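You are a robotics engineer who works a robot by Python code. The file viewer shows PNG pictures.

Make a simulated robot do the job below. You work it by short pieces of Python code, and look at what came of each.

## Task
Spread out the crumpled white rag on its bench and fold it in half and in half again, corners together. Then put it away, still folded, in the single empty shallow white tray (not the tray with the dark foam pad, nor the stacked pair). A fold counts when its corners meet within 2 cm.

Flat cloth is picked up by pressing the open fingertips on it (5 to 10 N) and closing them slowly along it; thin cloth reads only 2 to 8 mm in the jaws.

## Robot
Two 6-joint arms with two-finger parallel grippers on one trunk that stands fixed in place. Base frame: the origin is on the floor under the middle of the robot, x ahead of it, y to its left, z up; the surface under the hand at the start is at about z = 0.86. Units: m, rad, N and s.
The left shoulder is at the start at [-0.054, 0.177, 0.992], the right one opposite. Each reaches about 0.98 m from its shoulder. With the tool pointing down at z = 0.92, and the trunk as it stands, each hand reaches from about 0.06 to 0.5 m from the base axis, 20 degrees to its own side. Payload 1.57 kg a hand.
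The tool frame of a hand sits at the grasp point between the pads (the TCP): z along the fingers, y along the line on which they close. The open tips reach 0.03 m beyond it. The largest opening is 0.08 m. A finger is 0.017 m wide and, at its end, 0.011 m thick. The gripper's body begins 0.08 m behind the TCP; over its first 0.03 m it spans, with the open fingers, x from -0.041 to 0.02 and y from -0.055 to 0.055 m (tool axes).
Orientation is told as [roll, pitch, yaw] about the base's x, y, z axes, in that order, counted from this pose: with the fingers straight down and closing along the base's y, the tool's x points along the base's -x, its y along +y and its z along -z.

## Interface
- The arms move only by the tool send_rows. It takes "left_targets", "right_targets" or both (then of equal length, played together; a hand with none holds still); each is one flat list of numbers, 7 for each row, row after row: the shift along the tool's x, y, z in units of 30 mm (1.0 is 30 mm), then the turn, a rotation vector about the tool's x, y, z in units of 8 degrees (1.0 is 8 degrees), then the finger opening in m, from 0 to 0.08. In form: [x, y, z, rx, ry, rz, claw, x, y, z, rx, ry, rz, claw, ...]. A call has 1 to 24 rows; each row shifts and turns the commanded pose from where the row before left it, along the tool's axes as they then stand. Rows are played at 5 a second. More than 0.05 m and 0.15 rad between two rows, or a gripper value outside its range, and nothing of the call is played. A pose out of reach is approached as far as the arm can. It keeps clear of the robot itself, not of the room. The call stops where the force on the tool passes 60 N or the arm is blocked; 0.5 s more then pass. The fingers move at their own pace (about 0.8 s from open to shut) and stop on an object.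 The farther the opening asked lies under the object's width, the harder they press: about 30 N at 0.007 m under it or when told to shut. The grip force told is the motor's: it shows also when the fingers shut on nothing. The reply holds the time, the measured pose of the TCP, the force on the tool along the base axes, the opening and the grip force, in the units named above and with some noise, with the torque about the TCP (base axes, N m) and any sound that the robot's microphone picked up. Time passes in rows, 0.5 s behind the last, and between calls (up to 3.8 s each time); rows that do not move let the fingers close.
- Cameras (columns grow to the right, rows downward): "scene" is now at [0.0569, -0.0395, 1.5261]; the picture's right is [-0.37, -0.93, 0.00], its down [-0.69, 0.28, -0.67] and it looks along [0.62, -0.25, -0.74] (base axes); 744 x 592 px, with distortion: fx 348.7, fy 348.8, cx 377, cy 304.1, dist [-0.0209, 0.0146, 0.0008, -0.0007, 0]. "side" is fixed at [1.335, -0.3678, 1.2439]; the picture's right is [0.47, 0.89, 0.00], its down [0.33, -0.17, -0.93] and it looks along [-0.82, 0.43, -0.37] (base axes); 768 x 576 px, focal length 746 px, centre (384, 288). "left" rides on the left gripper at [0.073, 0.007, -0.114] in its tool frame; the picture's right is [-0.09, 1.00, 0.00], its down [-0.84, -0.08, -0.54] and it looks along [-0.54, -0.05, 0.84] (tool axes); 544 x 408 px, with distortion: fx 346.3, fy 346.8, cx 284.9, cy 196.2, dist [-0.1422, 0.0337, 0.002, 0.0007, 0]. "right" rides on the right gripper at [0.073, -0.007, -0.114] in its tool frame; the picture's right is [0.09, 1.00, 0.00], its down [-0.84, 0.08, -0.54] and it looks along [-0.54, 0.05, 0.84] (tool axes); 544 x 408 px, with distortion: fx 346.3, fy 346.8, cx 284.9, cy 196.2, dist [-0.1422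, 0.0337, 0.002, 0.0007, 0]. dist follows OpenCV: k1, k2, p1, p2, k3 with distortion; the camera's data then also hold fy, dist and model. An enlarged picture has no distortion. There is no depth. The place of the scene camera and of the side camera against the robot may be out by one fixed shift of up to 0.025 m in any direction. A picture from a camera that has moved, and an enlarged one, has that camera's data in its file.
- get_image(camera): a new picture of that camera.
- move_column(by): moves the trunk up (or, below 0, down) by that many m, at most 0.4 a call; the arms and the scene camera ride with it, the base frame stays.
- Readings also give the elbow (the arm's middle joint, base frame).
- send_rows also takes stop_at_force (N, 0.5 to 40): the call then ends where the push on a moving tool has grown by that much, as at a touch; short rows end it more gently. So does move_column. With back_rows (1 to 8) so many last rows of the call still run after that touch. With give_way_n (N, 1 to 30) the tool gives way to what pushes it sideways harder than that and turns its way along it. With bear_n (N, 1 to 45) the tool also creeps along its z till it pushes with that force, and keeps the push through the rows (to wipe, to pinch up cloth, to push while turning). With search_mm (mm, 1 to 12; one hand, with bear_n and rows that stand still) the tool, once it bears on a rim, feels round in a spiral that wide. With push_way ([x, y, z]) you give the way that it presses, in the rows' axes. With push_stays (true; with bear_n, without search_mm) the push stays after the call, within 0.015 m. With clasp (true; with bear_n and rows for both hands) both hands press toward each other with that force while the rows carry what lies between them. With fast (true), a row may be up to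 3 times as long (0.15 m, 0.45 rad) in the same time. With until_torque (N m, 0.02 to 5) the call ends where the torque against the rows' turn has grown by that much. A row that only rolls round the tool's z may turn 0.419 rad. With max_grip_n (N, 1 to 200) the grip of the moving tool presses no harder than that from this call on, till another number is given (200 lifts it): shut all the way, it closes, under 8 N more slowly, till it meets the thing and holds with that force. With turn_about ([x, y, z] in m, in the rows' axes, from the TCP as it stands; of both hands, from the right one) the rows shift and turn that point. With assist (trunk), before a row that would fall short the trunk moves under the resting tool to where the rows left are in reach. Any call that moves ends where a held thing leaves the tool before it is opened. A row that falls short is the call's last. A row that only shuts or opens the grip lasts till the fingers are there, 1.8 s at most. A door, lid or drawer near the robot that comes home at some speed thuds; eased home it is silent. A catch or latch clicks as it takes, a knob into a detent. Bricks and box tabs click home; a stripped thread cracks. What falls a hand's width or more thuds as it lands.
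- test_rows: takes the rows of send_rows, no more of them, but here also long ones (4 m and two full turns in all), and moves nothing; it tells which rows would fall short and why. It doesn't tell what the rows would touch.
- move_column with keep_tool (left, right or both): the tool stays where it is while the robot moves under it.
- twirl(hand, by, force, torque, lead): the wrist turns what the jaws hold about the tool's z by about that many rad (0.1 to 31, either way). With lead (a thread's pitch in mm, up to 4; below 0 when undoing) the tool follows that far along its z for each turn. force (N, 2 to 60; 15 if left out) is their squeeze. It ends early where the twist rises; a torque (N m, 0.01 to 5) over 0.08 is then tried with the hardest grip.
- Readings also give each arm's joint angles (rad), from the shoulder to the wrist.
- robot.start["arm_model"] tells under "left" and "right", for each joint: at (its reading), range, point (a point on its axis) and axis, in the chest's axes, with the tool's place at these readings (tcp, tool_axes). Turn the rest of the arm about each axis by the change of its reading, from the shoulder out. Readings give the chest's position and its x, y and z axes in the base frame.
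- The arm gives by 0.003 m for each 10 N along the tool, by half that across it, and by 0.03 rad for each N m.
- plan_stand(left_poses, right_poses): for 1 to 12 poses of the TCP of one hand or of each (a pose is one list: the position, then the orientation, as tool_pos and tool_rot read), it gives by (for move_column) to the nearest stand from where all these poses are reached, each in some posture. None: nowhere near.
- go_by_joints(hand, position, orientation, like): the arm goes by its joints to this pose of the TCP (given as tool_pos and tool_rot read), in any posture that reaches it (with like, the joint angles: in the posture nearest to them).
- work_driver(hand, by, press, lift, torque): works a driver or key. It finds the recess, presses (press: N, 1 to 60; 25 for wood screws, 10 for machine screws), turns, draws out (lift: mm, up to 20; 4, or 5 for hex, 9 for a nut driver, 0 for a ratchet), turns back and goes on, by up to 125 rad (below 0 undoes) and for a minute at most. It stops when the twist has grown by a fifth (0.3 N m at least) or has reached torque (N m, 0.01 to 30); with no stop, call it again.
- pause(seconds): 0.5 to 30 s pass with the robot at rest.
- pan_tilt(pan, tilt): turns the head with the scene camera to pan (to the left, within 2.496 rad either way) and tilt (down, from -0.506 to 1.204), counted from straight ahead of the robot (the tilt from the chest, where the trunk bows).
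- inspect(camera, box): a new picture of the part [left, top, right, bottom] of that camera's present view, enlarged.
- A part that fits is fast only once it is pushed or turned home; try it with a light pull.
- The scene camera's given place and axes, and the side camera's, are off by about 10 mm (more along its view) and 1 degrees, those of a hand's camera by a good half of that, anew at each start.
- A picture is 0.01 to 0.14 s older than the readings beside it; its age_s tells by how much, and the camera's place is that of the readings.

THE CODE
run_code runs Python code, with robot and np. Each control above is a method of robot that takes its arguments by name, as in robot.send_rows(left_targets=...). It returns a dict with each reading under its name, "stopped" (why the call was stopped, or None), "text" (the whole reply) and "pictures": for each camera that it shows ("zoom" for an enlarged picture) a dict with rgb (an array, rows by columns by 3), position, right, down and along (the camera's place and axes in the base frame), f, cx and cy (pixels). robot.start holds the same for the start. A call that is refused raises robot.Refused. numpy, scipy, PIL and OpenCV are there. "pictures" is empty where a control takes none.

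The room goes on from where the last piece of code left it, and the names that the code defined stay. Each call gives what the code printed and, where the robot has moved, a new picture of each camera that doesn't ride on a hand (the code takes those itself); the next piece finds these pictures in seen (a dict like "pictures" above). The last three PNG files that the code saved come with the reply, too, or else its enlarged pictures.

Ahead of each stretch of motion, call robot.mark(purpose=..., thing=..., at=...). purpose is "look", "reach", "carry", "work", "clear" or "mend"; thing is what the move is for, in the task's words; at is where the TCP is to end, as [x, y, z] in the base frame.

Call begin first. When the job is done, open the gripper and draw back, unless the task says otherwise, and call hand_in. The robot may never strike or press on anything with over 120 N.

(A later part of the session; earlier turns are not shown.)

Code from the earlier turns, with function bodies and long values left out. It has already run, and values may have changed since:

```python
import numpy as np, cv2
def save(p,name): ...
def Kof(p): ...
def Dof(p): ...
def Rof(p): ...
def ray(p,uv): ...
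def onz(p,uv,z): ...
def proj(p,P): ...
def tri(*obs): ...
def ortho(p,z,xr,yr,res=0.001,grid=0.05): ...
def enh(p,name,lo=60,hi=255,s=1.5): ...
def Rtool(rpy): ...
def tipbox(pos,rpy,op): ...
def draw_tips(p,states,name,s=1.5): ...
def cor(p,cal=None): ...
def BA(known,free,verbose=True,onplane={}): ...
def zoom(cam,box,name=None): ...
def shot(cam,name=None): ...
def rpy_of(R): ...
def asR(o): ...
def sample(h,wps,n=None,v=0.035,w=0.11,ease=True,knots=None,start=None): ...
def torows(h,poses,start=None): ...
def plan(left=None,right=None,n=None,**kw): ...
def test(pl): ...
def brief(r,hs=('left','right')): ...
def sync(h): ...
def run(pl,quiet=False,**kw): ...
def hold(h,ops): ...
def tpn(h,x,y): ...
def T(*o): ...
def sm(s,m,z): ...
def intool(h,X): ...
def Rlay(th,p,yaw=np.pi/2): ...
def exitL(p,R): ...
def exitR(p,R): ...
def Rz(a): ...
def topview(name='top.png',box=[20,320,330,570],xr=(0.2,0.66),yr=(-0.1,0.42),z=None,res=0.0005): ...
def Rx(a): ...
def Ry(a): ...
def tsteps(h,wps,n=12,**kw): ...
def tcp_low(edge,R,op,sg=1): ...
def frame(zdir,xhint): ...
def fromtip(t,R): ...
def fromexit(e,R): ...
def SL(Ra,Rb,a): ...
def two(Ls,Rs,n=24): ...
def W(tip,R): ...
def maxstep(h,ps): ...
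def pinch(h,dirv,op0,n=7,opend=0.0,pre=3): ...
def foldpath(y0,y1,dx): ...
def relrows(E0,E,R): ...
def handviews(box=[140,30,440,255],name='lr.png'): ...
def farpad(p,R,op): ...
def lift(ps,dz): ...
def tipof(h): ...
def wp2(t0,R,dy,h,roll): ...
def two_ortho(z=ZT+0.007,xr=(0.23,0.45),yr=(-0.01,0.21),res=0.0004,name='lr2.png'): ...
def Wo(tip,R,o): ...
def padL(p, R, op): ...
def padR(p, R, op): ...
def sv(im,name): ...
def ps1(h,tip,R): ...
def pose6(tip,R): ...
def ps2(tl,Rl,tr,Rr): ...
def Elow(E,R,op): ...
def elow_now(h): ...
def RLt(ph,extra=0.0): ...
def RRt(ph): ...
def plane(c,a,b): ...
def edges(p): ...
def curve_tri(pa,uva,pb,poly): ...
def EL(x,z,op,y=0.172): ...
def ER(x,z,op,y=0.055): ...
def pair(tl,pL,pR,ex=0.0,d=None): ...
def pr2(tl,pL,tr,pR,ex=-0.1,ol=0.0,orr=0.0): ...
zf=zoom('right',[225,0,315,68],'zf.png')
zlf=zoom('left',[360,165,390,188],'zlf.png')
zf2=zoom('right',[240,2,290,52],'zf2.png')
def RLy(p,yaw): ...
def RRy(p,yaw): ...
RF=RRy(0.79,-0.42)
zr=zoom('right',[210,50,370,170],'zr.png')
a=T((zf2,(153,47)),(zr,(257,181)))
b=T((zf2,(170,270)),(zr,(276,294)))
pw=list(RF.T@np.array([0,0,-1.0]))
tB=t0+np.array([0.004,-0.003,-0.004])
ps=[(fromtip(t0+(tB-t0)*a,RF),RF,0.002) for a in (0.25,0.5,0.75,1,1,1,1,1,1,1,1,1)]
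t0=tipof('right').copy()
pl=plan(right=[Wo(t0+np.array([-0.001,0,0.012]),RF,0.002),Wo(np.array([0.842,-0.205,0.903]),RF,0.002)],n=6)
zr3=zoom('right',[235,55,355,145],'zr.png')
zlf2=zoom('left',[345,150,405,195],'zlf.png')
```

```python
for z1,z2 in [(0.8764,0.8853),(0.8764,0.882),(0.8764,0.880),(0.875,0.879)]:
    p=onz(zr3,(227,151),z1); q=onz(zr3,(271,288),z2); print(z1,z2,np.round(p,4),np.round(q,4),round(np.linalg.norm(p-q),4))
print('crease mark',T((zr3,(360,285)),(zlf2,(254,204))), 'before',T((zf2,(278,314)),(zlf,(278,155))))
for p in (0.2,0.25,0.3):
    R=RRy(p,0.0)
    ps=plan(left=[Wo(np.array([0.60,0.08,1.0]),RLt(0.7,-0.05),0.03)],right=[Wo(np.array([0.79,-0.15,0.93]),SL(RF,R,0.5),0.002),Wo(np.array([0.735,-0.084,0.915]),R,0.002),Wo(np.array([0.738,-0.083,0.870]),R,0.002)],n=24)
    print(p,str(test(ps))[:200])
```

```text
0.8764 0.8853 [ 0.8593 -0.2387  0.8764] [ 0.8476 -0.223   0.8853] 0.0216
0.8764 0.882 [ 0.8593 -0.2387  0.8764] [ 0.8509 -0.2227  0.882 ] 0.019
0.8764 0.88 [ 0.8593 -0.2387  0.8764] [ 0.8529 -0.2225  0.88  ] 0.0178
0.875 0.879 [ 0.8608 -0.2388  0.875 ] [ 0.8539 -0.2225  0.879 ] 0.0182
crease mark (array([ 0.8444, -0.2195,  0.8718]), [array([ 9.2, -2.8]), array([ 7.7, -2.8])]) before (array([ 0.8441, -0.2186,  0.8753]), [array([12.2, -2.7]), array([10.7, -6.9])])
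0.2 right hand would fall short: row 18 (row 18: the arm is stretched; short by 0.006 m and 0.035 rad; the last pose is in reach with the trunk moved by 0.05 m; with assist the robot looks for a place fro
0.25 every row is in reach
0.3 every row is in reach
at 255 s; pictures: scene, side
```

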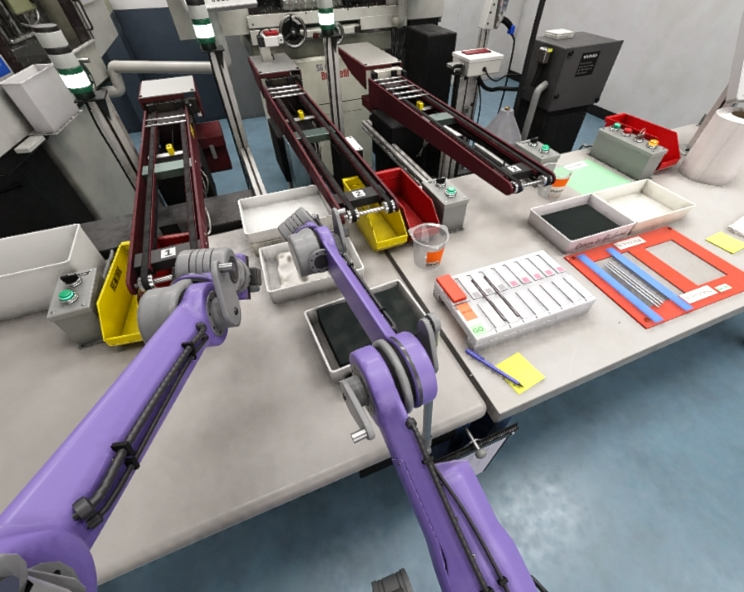

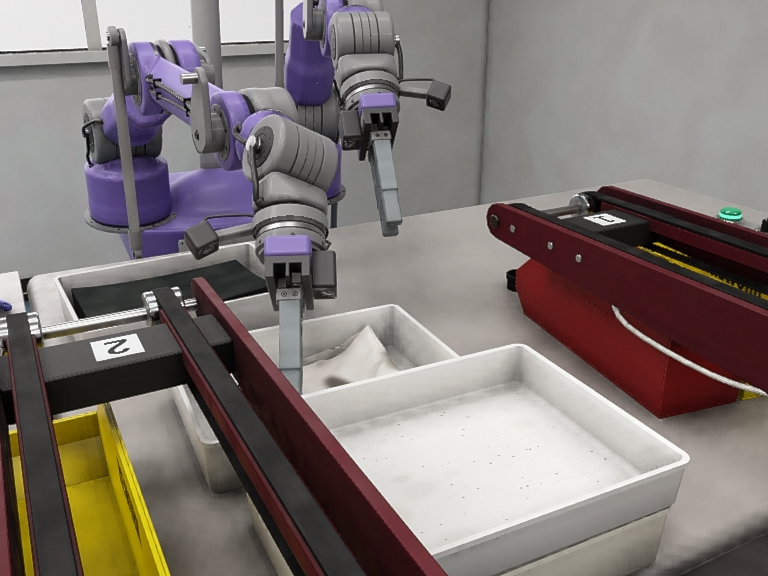

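```python
RN=RRy(0.27,0.0)
Rw=[Wo(np.array([0.795,-0.155,0.925]),SL(RF,RN,0.45),0.002),Wo(np.array([0.742,-0.088,0.918]),RN,0.002),Wo(np.array([0.7345,-0.082,0.903]),RN,0.002)]
Rs=plan(right=Rw,n=14,knots=[5.,6.,2.5])['right']
Lf=plan(left=[Wo(np.array([0.54,0.13,1.0]),RLt(0.65,0.0),0.05)],n=11)['left']; Ls=Lf+[Lf[-1]]*3
pl={'left':Ls,'right':Rs}
print(maxstep('left',Ls),maxstep('right',Rs)); tt=test(pl); print(tt)
assert 'every row is in reach' in str(tt)
robot.mark(purpose='reach',thing='folded rag',at=[float(x) for x in Rs[-1][0]])
r=run(pl)
print(tpn('right',0,0))
pr=shot('right','r.png'); 
scf2=zoom('scene',[300,232,360,280],'sc.png')
sz=zoom('side',[280,250,480,400],'sz.png')
```

```text
(0.02, 0.015) (0.017, 0.066)
every row is in reach
t 258.5 stopped None
  left [0.5203, 0.1371, 1.0209] [0.648, 0.002, -1.772] F [0.3, -0.6, -0.1] open 0.0499 grip 0.1
  right [0.7277, -0.0809, 0.9296] [-0.271, 0.002, 1.567] F [1.8, 0.5, -0.1] open 0.0017 grip 0.0
[ 0.7357 -0.081   0.9007]
at 259 s; pictures: scene, side, r.png, sc.png, sz.png
```

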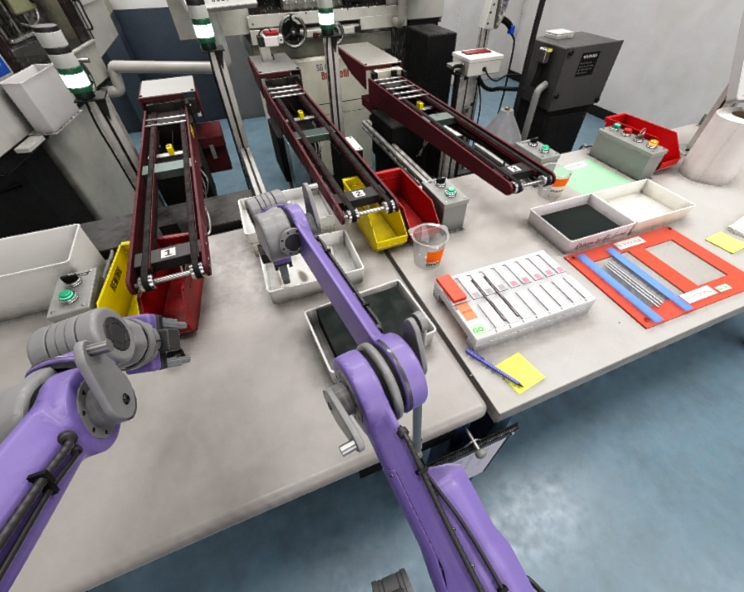

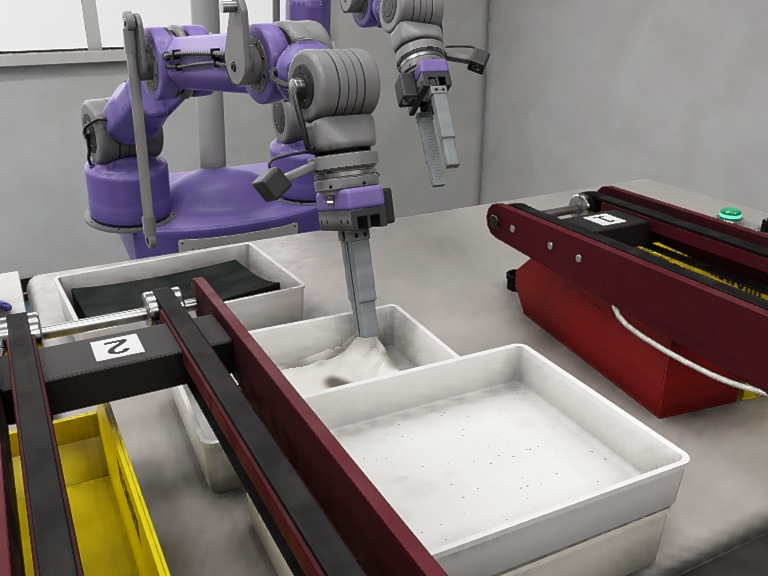

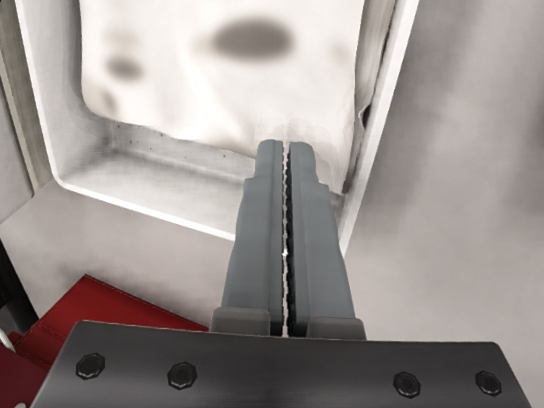

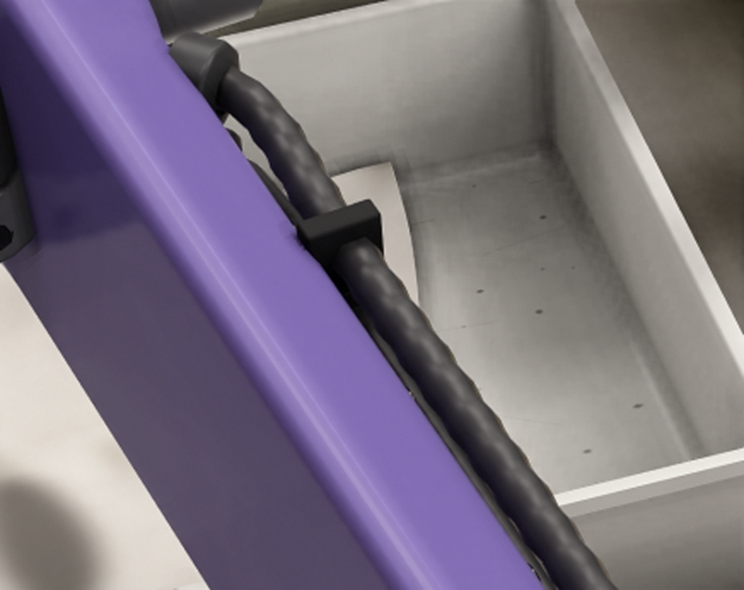

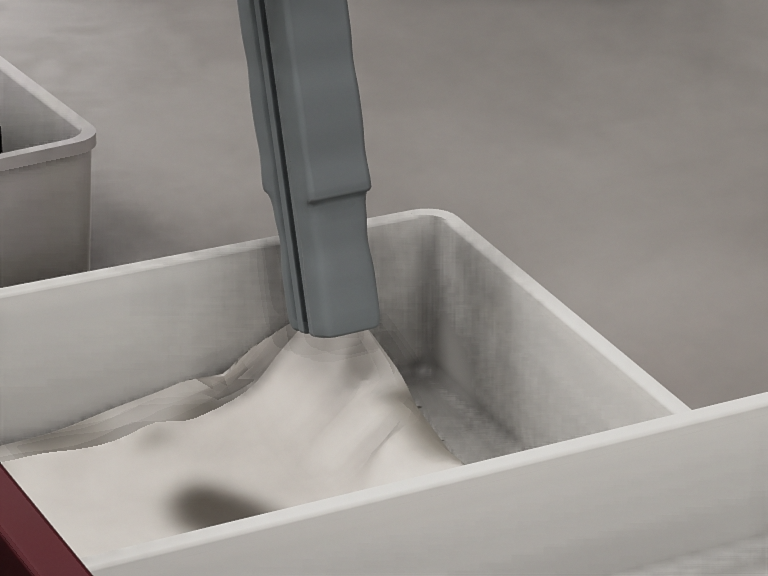

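```python
t0=tipof('right').copy(); pw=list(RN.T@np.array([0,0,-1.0]))
offs=[(0.0004,-0.003),(0.001,-0.006),(0.0018,-0.008),(0.0025,-0.008),(0.003,-0.008),(0.0035,-0.008)]+[(0.0035,-0.008)]*7
ps=[(fromtip(t0+np.array([dx,0,dz]),RN),RN,0.002) for dx,dz in offs]
robot.mark(purpose='work',thing='folded rag',at=[float(x) for x in ps[-1][0]-np.array([0,0,0.023])])
r=run({'right':ps},bear_n=5,push_way=pw)
sync('right'); print('tip',tipof('right'))
pr=shot('right','r.png'); sz=zoom('side',[280,250,480,400],'sz.png')
```

```text
t 261.4 stopped None
  right [0.7294, -0.0815, 0.9011] [-0.271, 0.002, 1.567] F [0.5, 0.4, 0.1] open 0.0017 grip 0.1
tip [ 0.7374 -0.0816  0.8722]
at 261 s; pictures: scene, side, r.png, sz.png
```

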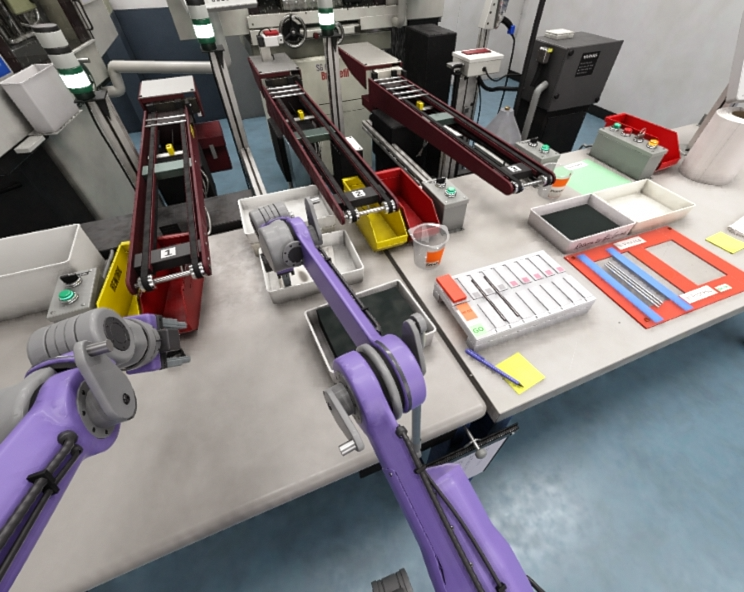

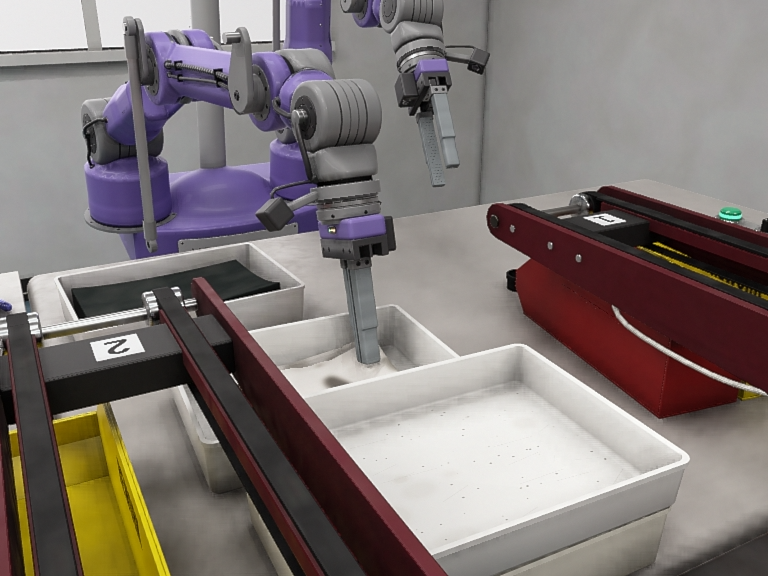

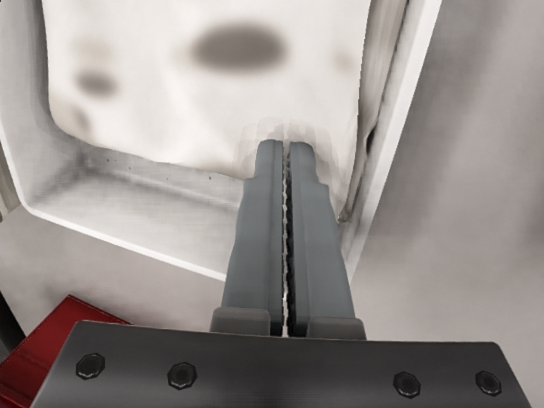

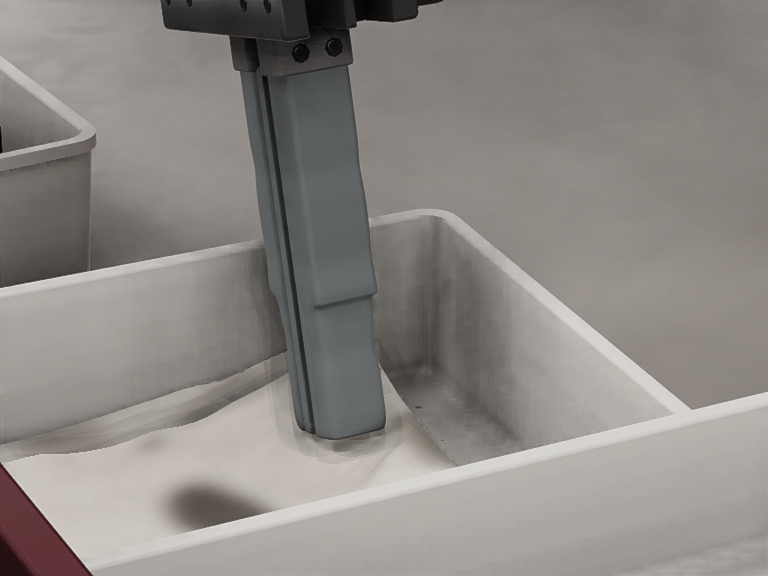

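```python
t0=tipof('right').copy()
pl=plan(right=[Wo(t0+np.array([0.0,0,0.022]),RN,0.002),Wo(np.array([0.750,-0.115,0.935]),RRy(0.36,0),0.002),Wo(np.array([0.775,-0.19,0.96]),RRy(0.47,0),0.002)],n=13,knots=[3.,4.,6.])
print(maxstep('right',pl['right'])); tt=test(pl); print(tt)
assert 'every row is in reach' in str(tt)
robot.mark(purpose='clear',thing='folded rag',at=[float(x) for x in pl['right'][-1][0]])
r=run(pl)
pr=shot('right','r.png')
sz=zoom('side',[220,270,470,410],'sz.png')
scz=zoom('scene',[255,235,365,310],'sc.png')
```

```text
(0.018, 0.026)
every row is in reach
t 264.4 stopped None
  right [0.7645, -0.1908, 0.986] [-0.469, -0.01, 1.577] F [-0.7, -0.1, -0.2] open 0.0017 grip 0.0
at 264 s; pictures: scene, side, r.png, sz.png, sc.png
```

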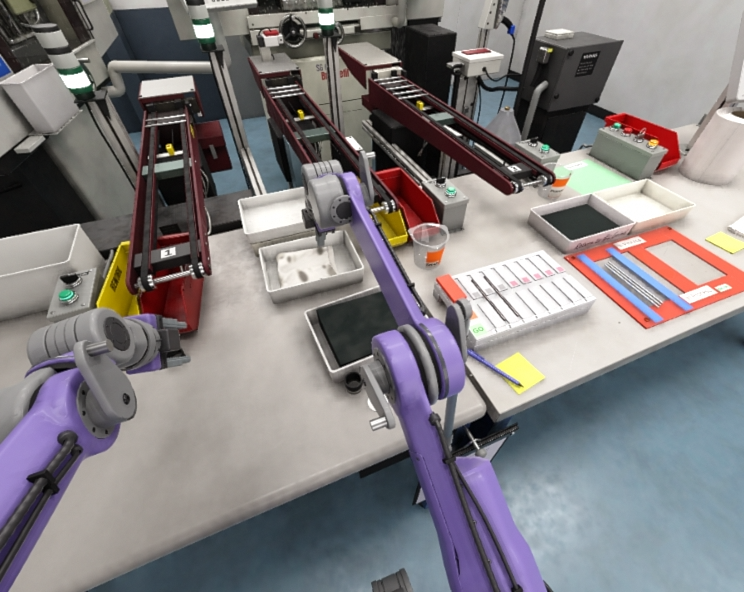

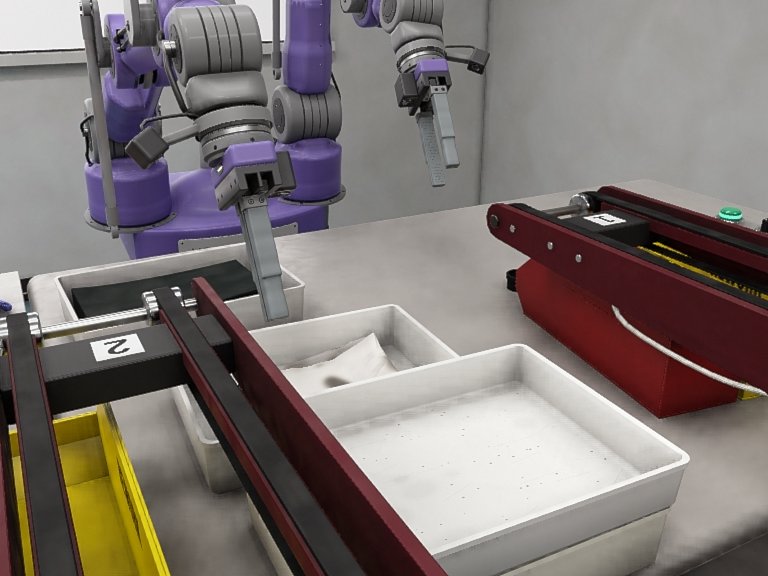

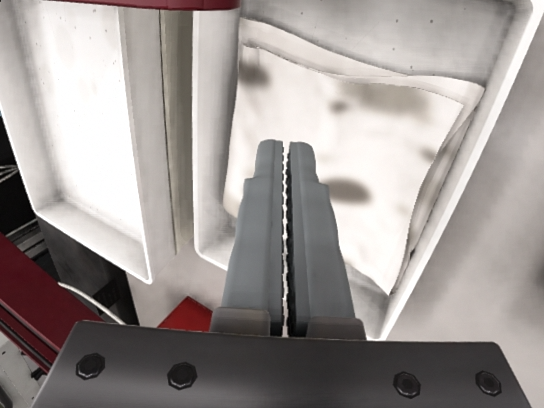

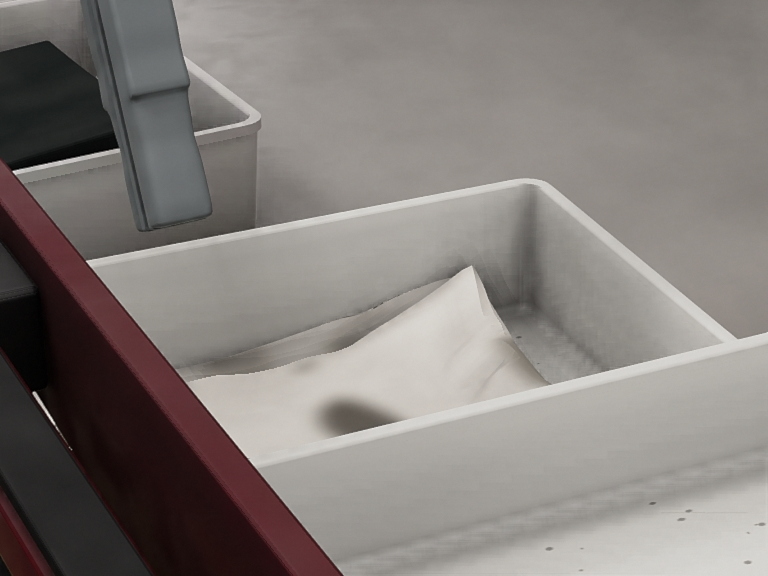

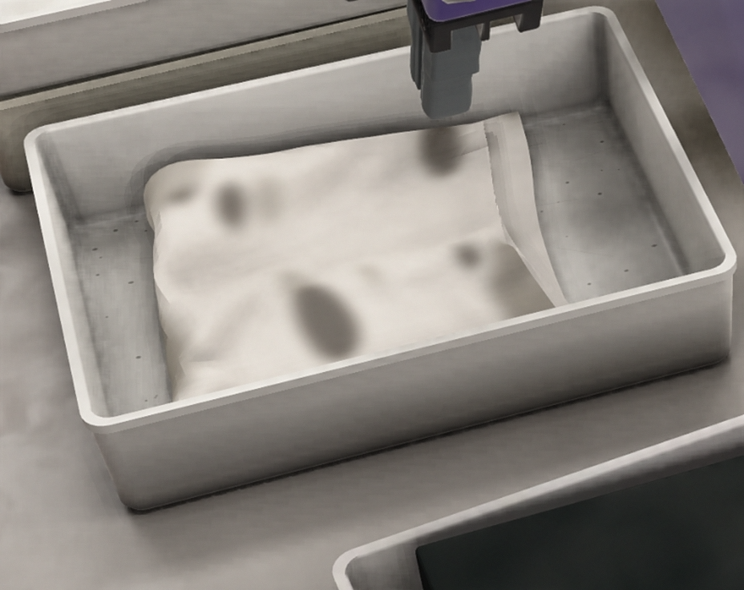

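```python
print('near loop apex',T((sz,(472,265)),(pr,(388,293))))
zc2=zoom('right',[425,58,515,126],'zc.png')
zf4=zoom('right',[215,5,305,73],'zf.png')
scf4=zoom('scene',[320,238,344,257],'scf.png')
```

```text
near loop apex (array([ 0.709 , -0.0639,  0.8885]), [array([-3.2,  3.9]), array([-0.7,  2. ])])
at 264 s; pictures: zc.png, zf.png, scf.png
```

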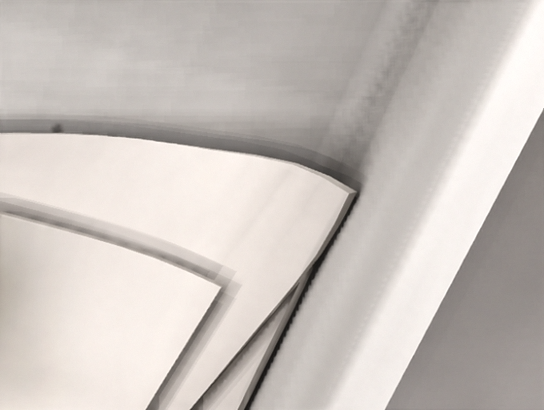

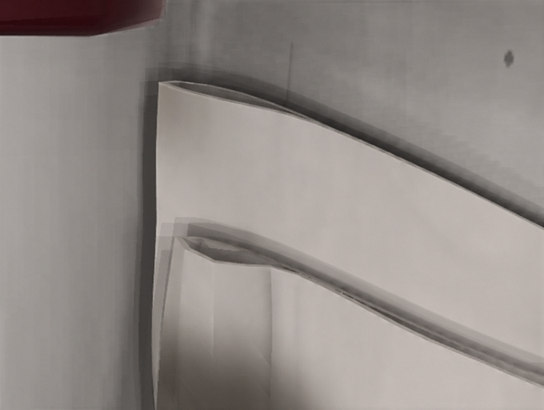

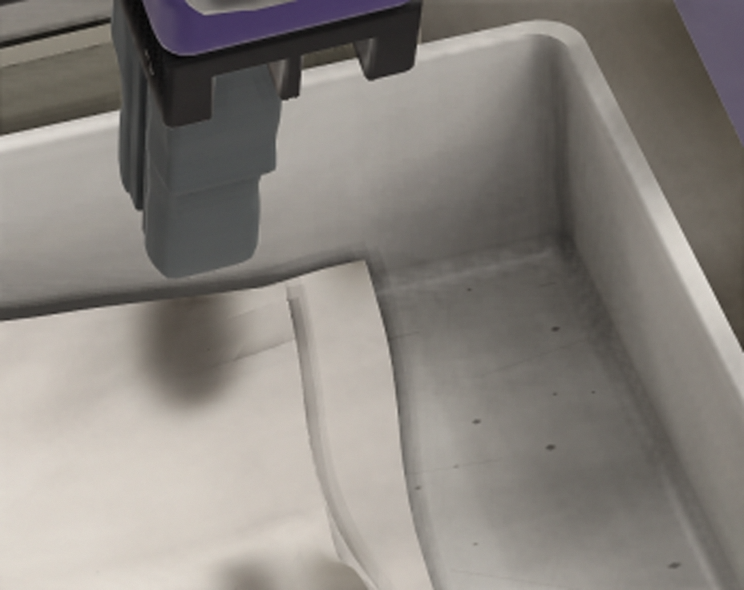

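```python
a=T((zf4,(159,82)),(zr3,(227,151))); b=T((zf4,(178,237)),(zr3,(271,288))); print(a,b,np.linalg.norm(a[0]-b[0]),a[0]-b[0])
a=T((zf4,(159,82)),(scf4,(364,260))); b=T((zf4,(178,237)),(scf4,(288,285))); print(a,b,np.linalg.norm(a[0]-b[0]),a[0]-b[0])
for z3,z4 in [(0.87,0.872),(0.87,0.877),(0.875,0.875),(0.875,0.88),(0.88,0.878)]:
    p=onz(zc2,(356,193),z3); q=onz(zc2,(221,287),z4); print(z3,z4,np.round(p,4),np.round(q,4),round(np.linalg.norm(p-q),4))
print(np.round(onz(zc2,(308,277),0.87),4))
```

```text
(array([ 0.8596, -0.238 ,  0.8755]), [array([-2.4,  3.7]), array([ 1.3, -4. ])]) (array([ 0.8553, -0.2213,  0.8768]), [array([-1.8,  3.2]), array([ 0.9, -3.5])]) 0.017285289723755124 [ 0.0042 -0.0167 -0.0014]
(array([ 0.8639, -0.2379,  0.8677]), [array([ 2.8, -3.6]), array([-2.3, -1.4])]) (array([ 0.8579, -0.2212,  0.8715]), [array([ 4.1, -4.3]), array([-3.2, -2.2])]) 0.018158965228045384 [ 0.006  -0.0167 -0.0038]
0.87 0.872 [ 0.6982 -0.2248  0.87  ] [ 0.7071 -0.2133  0.872 ] 0.0147
0.87 0.877 [ 0.6982 -0.2248  0.87  ] [ 0.7073 -0.2145  0.877 ] 0.0155
0.875 0.875 [ 0.6986 -0.2257  0.875 ] [ 0.7072 -0.214   0.875 ] 0.0146
0.875 0.88 [ 0.6986 -0.2257  0.875 ] [ 0.7075 -0.2152  0.88  ] 0.0147
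0.88 0.878 [ 0.6991 -0.2267  0.88  ] [ 0.7074 -0.2147  0.878 ] 0.0147
[ 0.6993 -0.2157  0.87  ]
at 264 s; pictures: none, as the robot has not moved
```

```python
pl=plan(right=[Wo(np.array([0.70,-0.20,0.99]),RRy(0.48,0),0.025),Wo(np.array([0.50,-0.24,1.01]),RRy(0.5,0),0.06)],n=13)
print(maxstep('right',pl['right'])); tt=test(pl); print(tt)
assert 'every row is in reach' in str(tt)
robot.mark(purpose='clear',thing='folded rag',at=[float(x) for x in pl['right'][-1][0]])
r=run(pl)
from PIL import Image
s0=robot.start['pictures']; 
sd=shot('side'); sn=shot('scene')
Image.fromarray(np.hstack([s0['side']['rgb'],sd['rgb']])).save('cmp_side.png')
Image.fromarray(np.hstack([s0['scene']['rgb'],sn['rgb']])).save('cmp_scene.png')
scz=zoom('scene',[245,215,375,315],'sc.png')
```

```text
(0.026, 0.003)
every row is in reach
t 267.8 stopped None
  right [0.4871, -0.2418, 1.0346] [-0.502, -0.003, 1.577] F [-0.4, 0.3, 0.5] open 0.0628 grip 0.0
at 268 s; pictures: scene, side, cmp_side.png, cmp_scene.png, sc.png
```

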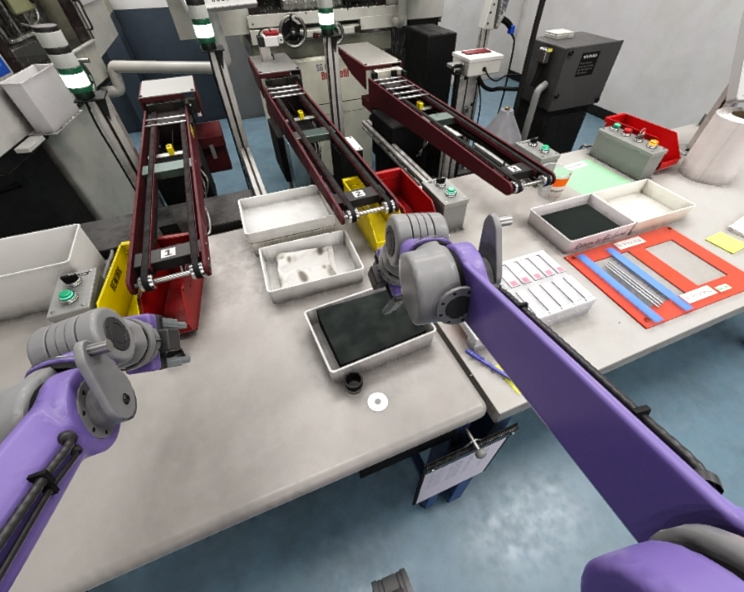

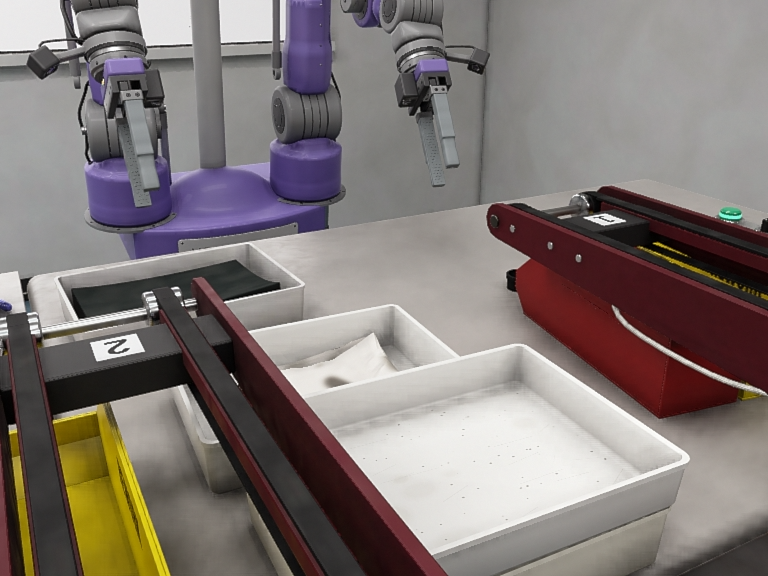

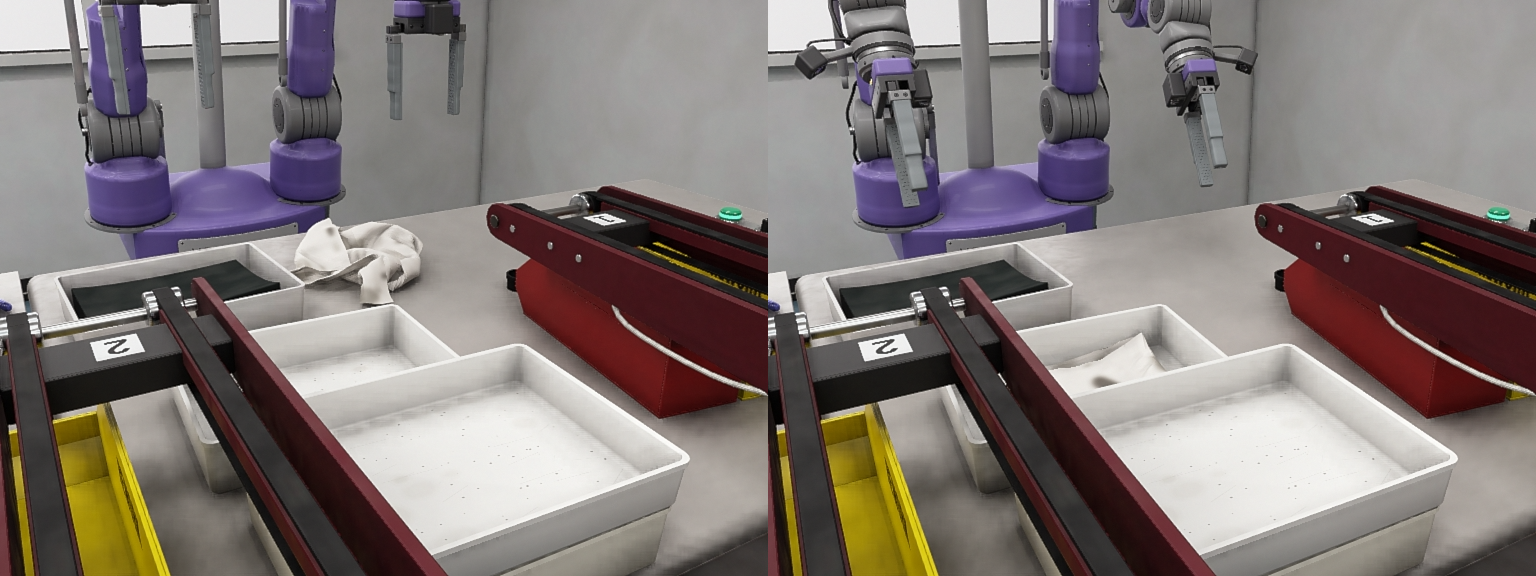

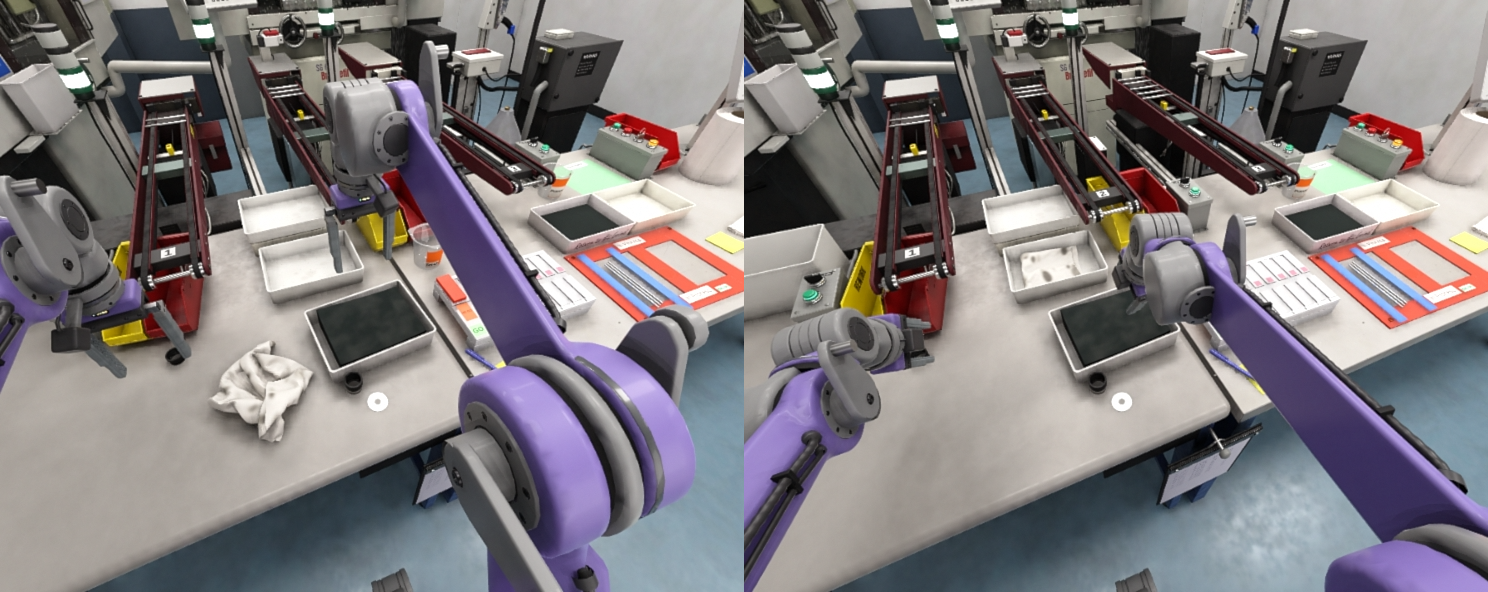

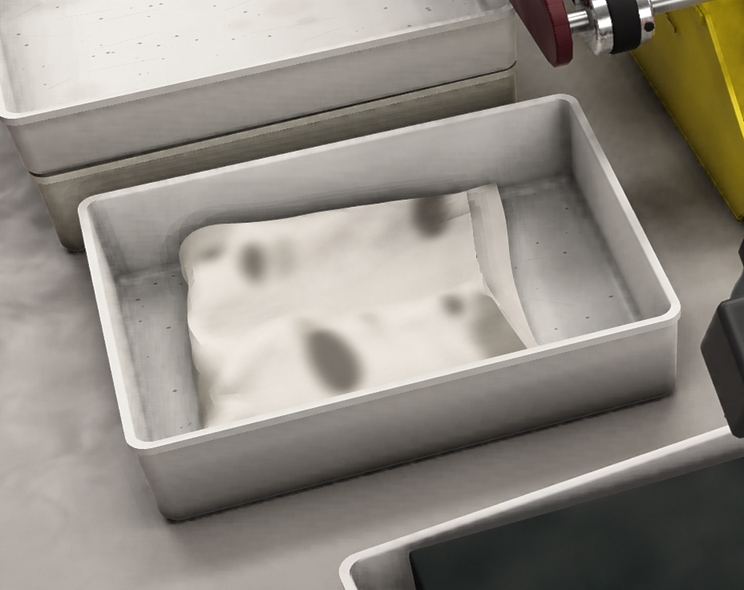

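Request:
hand_in()

```text
Handed in.
```

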